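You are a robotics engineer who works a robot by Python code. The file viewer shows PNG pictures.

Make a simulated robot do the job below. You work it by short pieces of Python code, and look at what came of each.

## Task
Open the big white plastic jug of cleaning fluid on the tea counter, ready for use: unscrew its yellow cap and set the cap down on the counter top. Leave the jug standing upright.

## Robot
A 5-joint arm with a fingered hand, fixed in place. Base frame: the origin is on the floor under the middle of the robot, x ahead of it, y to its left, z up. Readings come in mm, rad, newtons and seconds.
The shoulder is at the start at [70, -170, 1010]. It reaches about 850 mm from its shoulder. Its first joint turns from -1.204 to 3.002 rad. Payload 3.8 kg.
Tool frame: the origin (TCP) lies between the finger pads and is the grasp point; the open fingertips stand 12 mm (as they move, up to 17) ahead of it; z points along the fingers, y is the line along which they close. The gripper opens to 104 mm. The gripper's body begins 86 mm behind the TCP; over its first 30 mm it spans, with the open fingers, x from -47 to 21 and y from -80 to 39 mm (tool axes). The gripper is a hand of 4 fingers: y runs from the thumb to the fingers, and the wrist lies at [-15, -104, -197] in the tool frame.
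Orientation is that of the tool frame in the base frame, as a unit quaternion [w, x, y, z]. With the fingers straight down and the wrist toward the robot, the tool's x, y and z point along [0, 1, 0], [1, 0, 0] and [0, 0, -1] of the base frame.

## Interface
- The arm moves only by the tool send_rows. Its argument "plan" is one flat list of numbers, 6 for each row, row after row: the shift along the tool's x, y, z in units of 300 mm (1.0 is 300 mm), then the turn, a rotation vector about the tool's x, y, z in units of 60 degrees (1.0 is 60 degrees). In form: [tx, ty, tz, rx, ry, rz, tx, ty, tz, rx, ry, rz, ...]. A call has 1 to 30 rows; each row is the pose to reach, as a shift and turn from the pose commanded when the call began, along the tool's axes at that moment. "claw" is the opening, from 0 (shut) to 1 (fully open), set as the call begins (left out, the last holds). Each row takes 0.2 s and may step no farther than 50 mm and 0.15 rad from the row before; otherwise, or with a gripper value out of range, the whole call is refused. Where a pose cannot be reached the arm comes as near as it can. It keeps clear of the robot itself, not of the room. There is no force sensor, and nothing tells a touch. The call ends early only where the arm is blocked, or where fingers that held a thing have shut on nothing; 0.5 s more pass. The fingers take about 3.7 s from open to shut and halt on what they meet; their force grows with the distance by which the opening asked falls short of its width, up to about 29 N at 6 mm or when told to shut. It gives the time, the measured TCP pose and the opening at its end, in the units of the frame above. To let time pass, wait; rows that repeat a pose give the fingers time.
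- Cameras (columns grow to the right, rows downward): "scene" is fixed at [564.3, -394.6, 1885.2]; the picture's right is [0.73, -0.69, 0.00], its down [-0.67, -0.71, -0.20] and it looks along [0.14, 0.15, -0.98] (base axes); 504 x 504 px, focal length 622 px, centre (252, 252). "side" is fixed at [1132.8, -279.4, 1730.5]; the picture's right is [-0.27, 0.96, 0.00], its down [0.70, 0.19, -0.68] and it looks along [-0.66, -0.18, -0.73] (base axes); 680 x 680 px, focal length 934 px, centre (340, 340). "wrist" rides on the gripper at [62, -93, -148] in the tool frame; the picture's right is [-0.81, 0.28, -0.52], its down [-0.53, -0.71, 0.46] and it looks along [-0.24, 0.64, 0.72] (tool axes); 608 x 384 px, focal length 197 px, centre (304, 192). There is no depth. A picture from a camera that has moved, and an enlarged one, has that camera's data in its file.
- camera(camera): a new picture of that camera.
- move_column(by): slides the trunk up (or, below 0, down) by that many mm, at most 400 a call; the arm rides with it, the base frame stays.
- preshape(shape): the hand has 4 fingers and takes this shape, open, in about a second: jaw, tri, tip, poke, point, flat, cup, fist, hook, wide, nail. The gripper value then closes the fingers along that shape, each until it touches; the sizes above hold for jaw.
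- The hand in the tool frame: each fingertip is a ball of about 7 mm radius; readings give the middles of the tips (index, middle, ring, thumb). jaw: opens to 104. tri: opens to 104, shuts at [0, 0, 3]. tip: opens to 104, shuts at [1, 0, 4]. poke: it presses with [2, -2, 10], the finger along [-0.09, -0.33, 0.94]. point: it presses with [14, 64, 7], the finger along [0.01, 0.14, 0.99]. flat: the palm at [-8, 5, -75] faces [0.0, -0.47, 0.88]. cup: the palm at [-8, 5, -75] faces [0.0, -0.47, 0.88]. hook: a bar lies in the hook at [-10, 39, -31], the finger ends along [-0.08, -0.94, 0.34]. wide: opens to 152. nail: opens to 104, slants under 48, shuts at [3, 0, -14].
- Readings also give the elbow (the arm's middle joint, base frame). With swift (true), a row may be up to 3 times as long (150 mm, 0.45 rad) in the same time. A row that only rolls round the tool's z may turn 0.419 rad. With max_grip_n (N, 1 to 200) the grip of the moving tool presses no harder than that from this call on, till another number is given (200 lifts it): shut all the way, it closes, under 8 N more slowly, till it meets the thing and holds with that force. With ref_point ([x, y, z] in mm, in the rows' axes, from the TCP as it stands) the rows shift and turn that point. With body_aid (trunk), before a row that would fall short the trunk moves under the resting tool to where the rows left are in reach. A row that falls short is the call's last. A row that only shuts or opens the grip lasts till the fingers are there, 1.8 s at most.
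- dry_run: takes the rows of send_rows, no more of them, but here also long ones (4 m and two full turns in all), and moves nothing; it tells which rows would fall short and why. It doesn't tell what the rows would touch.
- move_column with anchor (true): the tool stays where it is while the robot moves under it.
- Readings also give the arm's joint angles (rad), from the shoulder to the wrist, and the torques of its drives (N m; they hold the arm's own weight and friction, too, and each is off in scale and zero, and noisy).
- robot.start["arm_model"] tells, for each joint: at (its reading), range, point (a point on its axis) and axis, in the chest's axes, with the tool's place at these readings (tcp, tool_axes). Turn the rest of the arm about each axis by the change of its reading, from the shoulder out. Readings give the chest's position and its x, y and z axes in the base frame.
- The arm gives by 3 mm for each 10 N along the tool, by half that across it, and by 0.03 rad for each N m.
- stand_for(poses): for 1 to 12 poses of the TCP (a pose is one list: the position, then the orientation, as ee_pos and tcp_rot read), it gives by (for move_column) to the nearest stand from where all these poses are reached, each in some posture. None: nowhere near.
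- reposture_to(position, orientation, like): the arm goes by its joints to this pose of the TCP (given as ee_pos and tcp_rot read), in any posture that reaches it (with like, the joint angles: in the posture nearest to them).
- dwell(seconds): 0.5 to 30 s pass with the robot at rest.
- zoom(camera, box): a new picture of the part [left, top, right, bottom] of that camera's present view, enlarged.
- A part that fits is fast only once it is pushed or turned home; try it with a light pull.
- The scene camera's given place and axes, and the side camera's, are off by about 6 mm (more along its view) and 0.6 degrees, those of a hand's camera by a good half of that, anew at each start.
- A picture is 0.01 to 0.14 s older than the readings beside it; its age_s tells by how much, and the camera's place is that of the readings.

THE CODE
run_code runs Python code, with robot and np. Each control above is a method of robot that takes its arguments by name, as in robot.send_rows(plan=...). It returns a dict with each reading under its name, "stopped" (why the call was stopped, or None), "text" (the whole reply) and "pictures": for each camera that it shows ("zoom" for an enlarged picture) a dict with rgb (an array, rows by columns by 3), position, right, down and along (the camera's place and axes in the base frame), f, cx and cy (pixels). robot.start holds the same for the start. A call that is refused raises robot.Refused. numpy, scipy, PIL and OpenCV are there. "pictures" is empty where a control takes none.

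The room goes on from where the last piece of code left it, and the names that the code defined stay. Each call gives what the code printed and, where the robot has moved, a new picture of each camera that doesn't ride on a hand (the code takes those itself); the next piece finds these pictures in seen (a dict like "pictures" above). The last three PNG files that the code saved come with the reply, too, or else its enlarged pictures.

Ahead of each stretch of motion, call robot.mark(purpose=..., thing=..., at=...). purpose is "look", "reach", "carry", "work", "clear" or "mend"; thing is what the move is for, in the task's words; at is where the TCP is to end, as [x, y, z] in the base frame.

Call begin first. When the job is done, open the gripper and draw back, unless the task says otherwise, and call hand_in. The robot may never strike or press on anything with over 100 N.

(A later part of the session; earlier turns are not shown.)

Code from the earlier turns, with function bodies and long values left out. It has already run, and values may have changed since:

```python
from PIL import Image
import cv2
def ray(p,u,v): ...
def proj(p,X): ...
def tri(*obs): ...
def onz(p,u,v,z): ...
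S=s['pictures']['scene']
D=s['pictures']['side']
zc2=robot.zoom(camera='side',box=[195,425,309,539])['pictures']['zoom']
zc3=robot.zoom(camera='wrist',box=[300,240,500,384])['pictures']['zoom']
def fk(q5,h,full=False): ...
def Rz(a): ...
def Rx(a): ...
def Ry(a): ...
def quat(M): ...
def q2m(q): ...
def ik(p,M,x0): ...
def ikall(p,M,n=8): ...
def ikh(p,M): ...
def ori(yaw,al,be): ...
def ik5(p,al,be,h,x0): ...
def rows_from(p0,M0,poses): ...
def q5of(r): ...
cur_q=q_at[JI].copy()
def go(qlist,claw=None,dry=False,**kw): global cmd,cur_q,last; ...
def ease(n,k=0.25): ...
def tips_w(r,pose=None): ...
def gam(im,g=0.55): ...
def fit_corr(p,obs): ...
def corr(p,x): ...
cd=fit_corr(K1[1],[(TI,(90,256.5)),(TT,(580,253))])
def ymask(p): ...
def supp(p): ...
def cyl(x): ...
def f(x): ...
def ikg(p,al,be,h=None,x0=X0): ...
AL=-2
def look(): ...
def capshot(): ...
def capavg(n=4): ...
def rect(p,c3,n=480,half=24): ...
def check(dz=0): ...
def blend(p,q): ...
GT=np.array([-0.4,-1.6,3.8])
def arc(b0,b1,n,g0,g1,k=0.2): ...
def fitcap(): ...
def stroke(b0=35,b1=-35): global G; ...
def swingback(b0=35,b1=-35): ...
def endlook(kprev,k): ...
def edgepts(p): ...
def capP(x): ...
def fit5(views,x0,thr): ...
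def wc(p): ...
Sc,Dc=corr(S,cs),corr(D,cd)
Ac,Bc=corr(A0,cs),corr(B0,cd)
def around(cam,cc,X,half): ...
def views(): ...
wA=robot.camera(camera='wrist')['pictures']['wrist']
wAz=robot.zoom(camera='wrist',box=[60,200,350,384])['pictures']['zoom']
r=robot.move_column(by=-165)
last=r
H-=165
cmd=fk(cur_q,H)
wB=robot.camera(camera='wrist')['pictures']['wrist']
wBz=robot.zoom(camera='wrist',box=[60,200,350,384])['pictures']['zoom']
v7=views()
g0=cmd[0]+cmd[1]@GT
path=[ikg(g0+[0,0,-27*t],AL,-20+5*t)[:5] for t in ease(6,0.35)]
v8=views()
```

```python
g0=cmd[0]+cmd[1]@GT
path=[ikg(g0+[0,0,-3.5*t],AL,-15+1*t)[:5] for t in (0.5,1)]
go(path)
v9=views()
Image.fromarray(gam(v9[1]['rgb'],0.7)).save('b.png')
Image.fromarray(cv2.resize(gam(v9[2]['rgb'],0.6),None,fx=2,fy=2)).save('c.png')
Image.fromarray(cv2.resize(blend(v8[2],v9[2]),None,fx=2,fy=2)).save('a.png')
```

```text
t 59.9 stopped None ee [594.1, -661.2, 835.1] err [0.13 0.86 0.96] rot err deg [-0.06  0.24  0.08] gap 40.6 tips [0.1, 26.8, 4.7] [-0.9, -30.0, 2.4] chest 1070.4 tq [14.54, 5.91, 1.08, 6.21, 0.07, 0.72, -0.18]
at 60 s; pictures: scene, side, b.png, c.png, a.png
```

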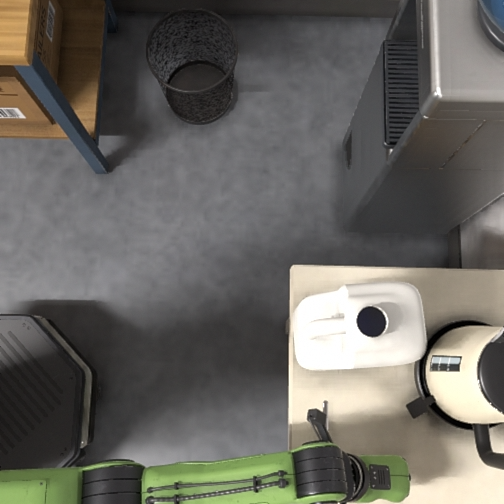

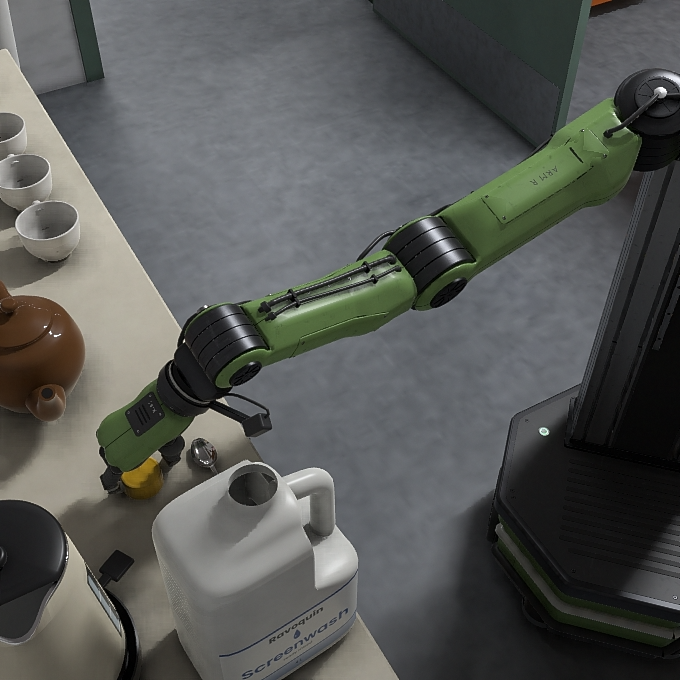

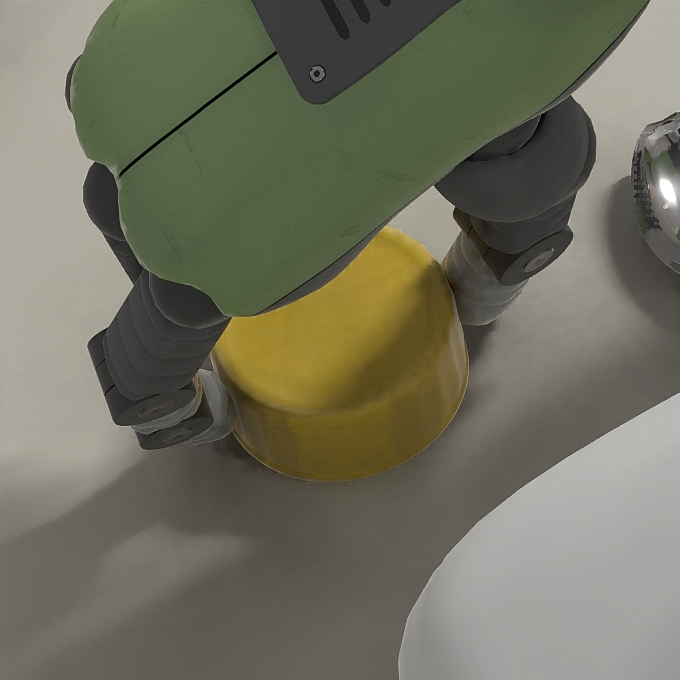

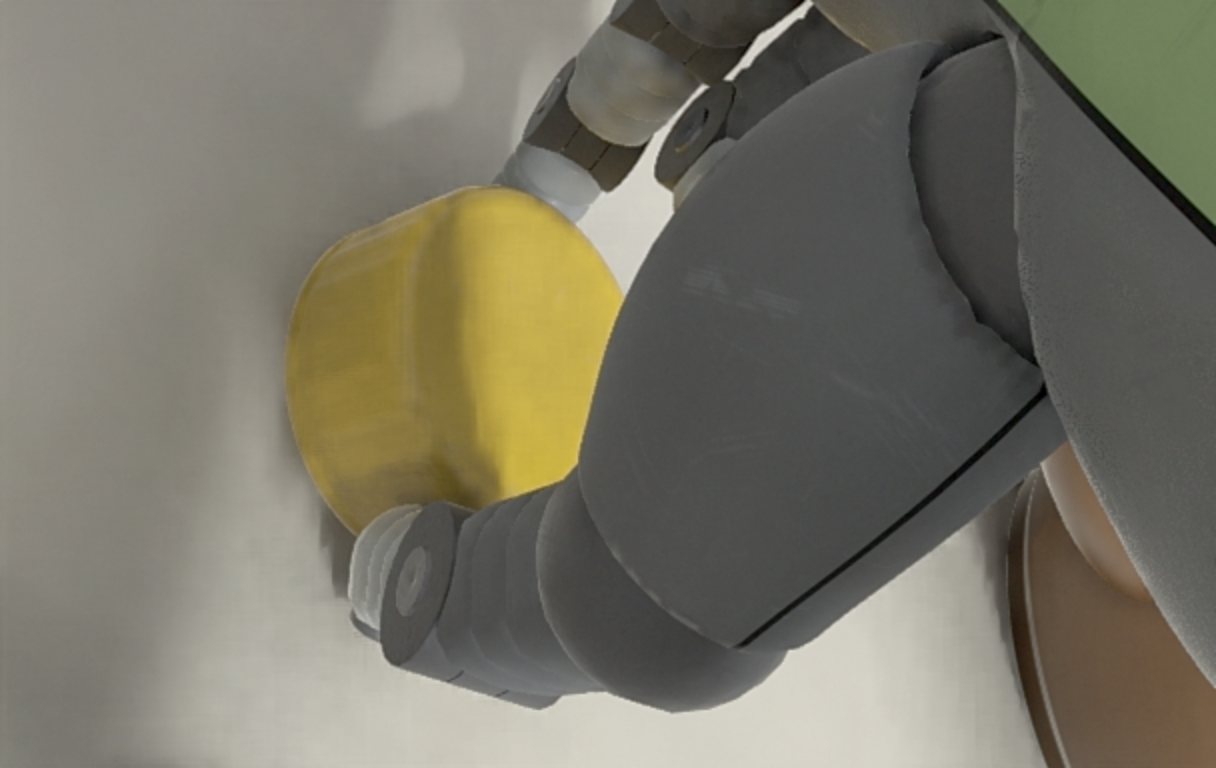

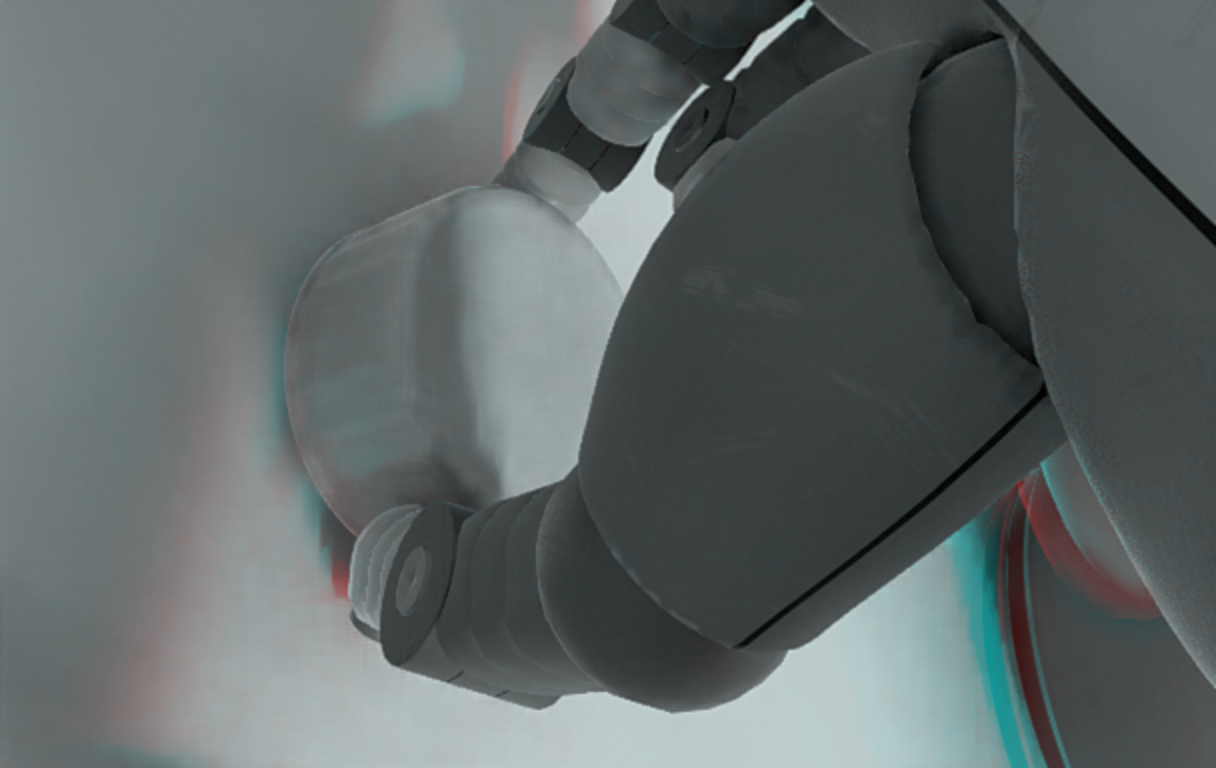

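```python
g0=cmd[0]+cmd[1]@GT
end=g0+[-70,55,170]
robot.mark(purpose='clear',thing='yellow cap',at=[float(v) for v in end])
path=[]
for t in ease(10,0.3):
    l=max(0,(t-0.2)/0.8)**1.5
    path.append(ikg(g0+np.array([-70*l,55*l,170*t]),AL,-14)[:5])
for q in path[::3]:
    p,M=fk(q,H);print(p,'cam',p+M@[62,-93,-148],q)
if go(path,dry=True):
    go([cur_q],claw=0.66)
    assert last['finger_gap']>58
    go(path)
a=around('scene',Sc,g0,50);b=around('side',Dc,g0,70)
Image.fromarray(np.hstack([np.pad(a['rgb'],((0,176),(0,0),(0,0))),b['rgb']])).save('a.png')
sN=robot.camera(camera='scene')['pictures']['scene'];dN=robot.camera(camera='side')['pictures']['side']
Image.fromarray(np.hstack([np.pad(blend(S,sN),((0,176),(0,0),(0,0))),blend(D,dN)])).save('b.png')
Image.fromarray(cv2.resize(robot.camera(camera='wrist')['pictures']['wrist']['rgb'],None,fx=2,fy=2)).save('c.png')
```

```text
[ 593.97 -662.05  838.19] cam [ 588.42 -525.41  963.47] [ 1.1   0.73  0.64 -1.19  0.1 ]
[ 587.88 -657.26  894.86] cam [ 581.84 -520.64 1020.14] [ 1.15  0.75  0.75 -1.34  0.06]
[ 550.11 -627.74  967.72] cam [ 554.82 -491.07 1093.  ] [ 1.12  0.79  1.09 -1.68  0.12]
[ 523.95 -607.26 1004.14] cam [ 532.95 -470.8  1129.42] [ 1.12  0.82  1.26 -1.85  0.13]
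max step 30.9 0.027
every row is in reach
fingertips at the last pose, as now bent (base frame): [[541.0, -628.0, 1002.0], [526.0, -600.0, 1064.0], [514.0, -607.0, 1075.0], [504.0, -585.0, 1001.0]]
t 61.1 stopped None ee [593.7, -661.4, 834.7] err [-0.27  0.66  0.56] rot err deg [-0.06  0.24  0.08] gap 72.1 tips [-0.1, 42.2, 3.3] [-0.5, -42.9, 3.4] chest 1070.4 tq [15.14, 5.43, 1.16, 6.51, 0.05, 0.62, -0.13]
t 63.5 stopped None ee [524.3, -606.4, 1003.7] err [ 0.35  0.86 -0.44] rot err deg [-0.02 -0.03  0.02] gap 72.1 tips [-0.1, 42.2, 3.3] [-0.5, -42.9, 3.4] chest 1070.4 tq [13.82, 5.2, 1.12, 3.93, 0.06, 0.58, -0.18]
at 64 s; pictures: scene, side, a.png, b.png, c.png
```

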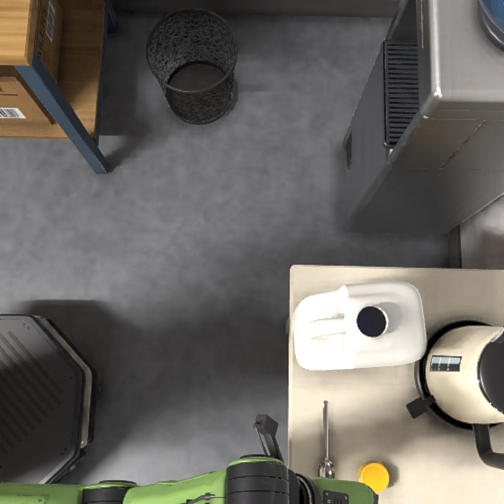

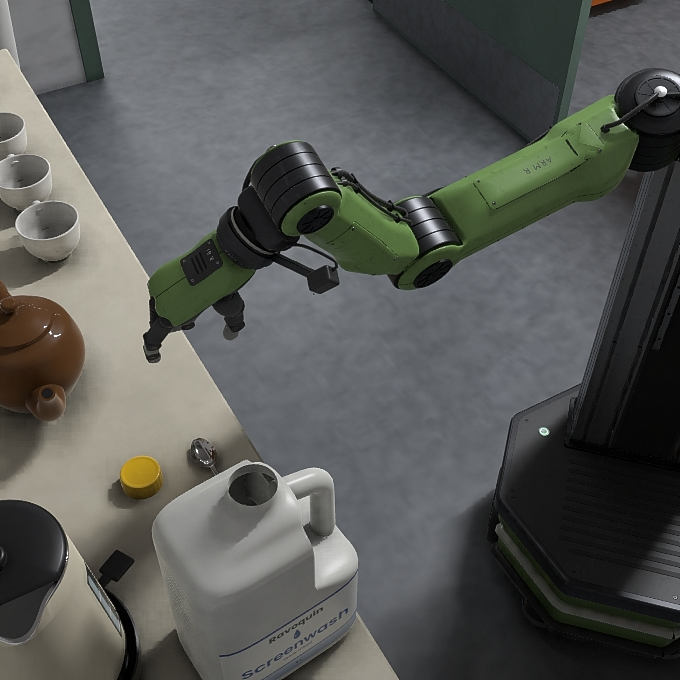

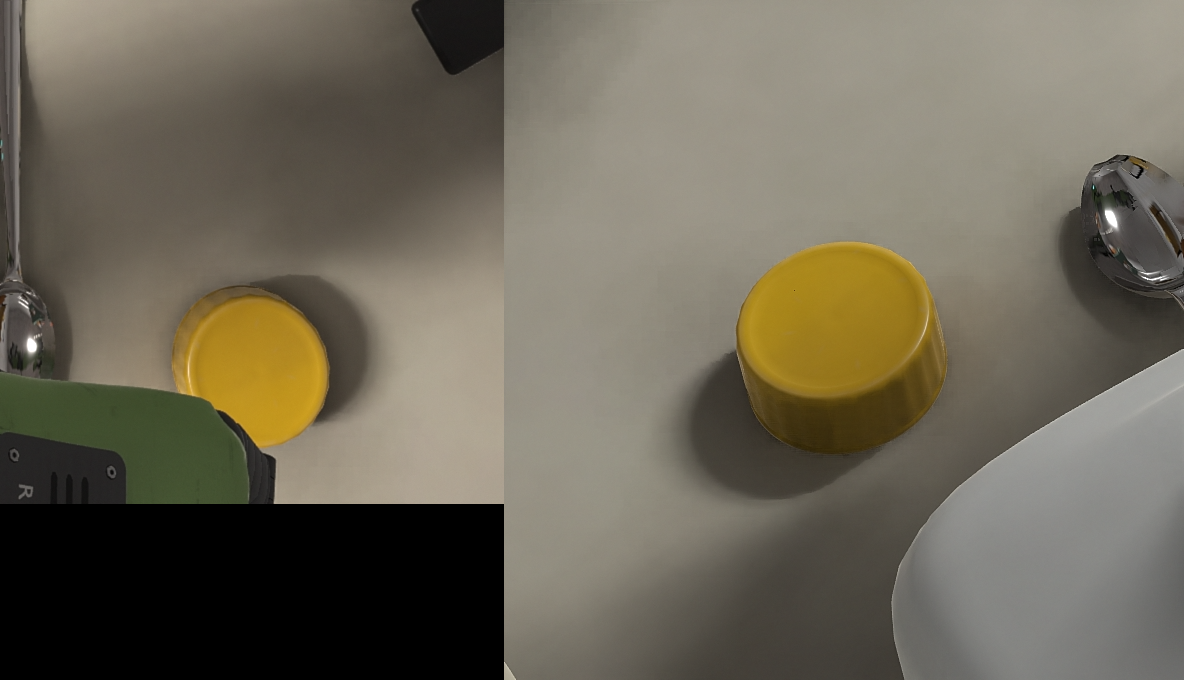

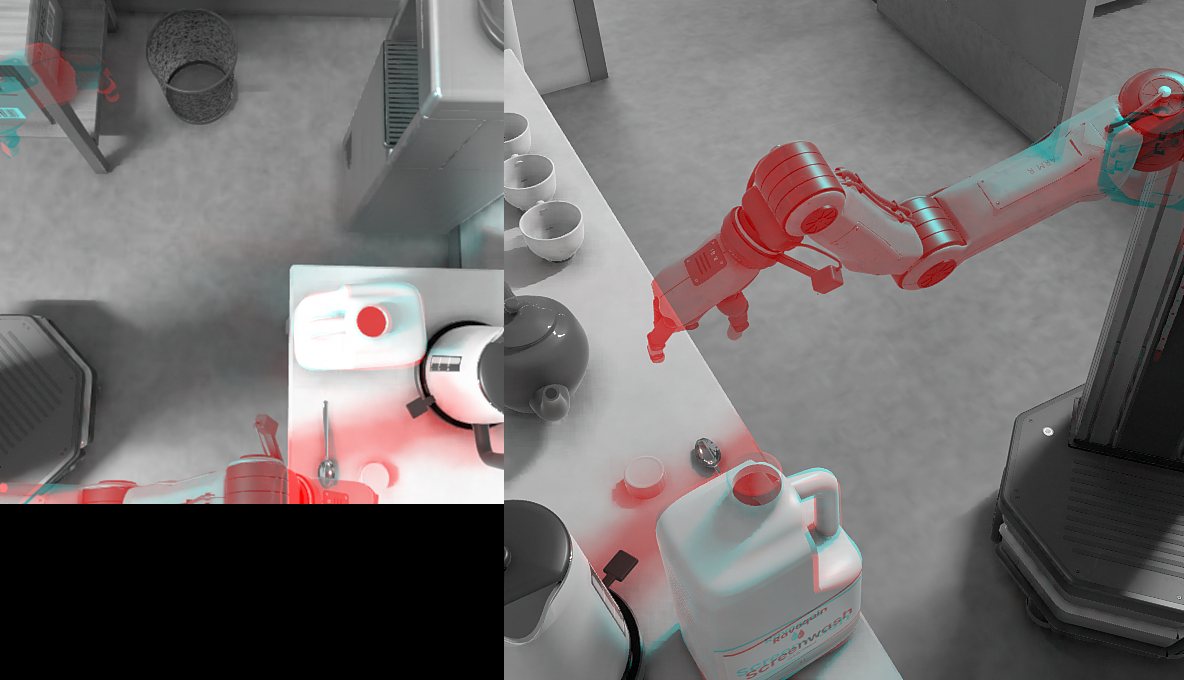

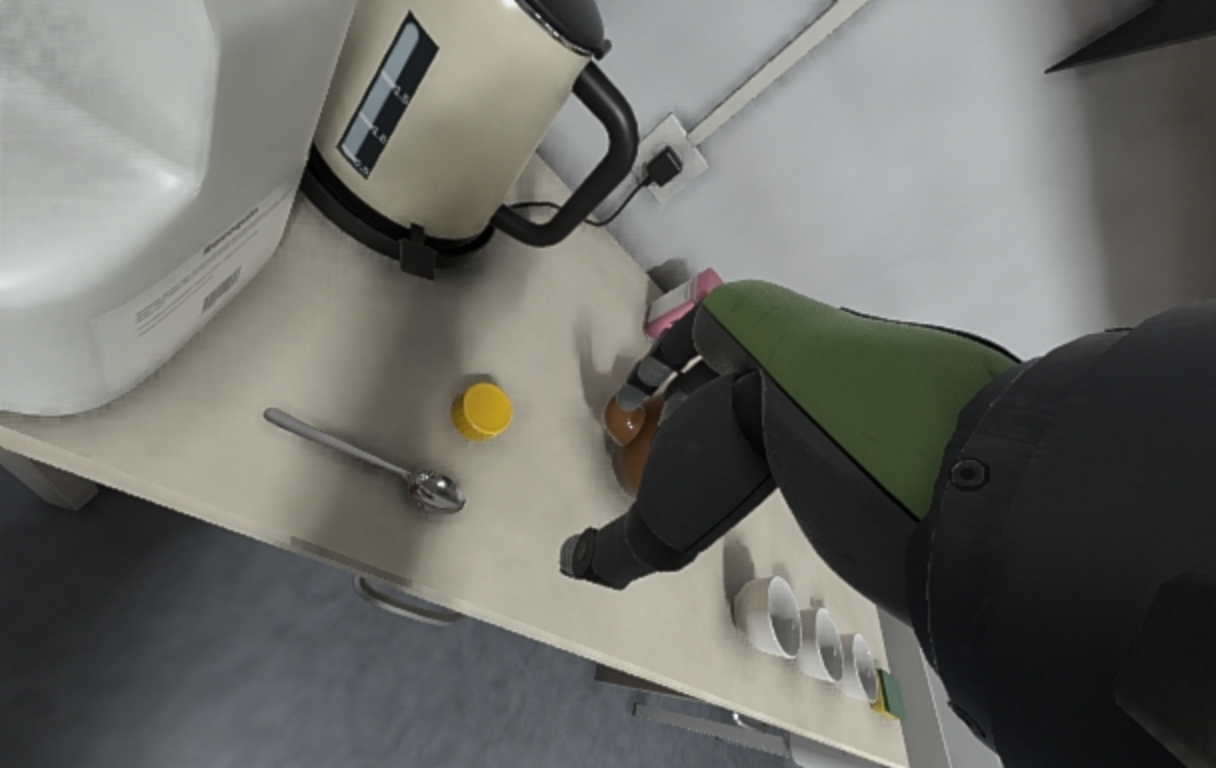

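Request:
hand_in()

```text
Handed in.
```

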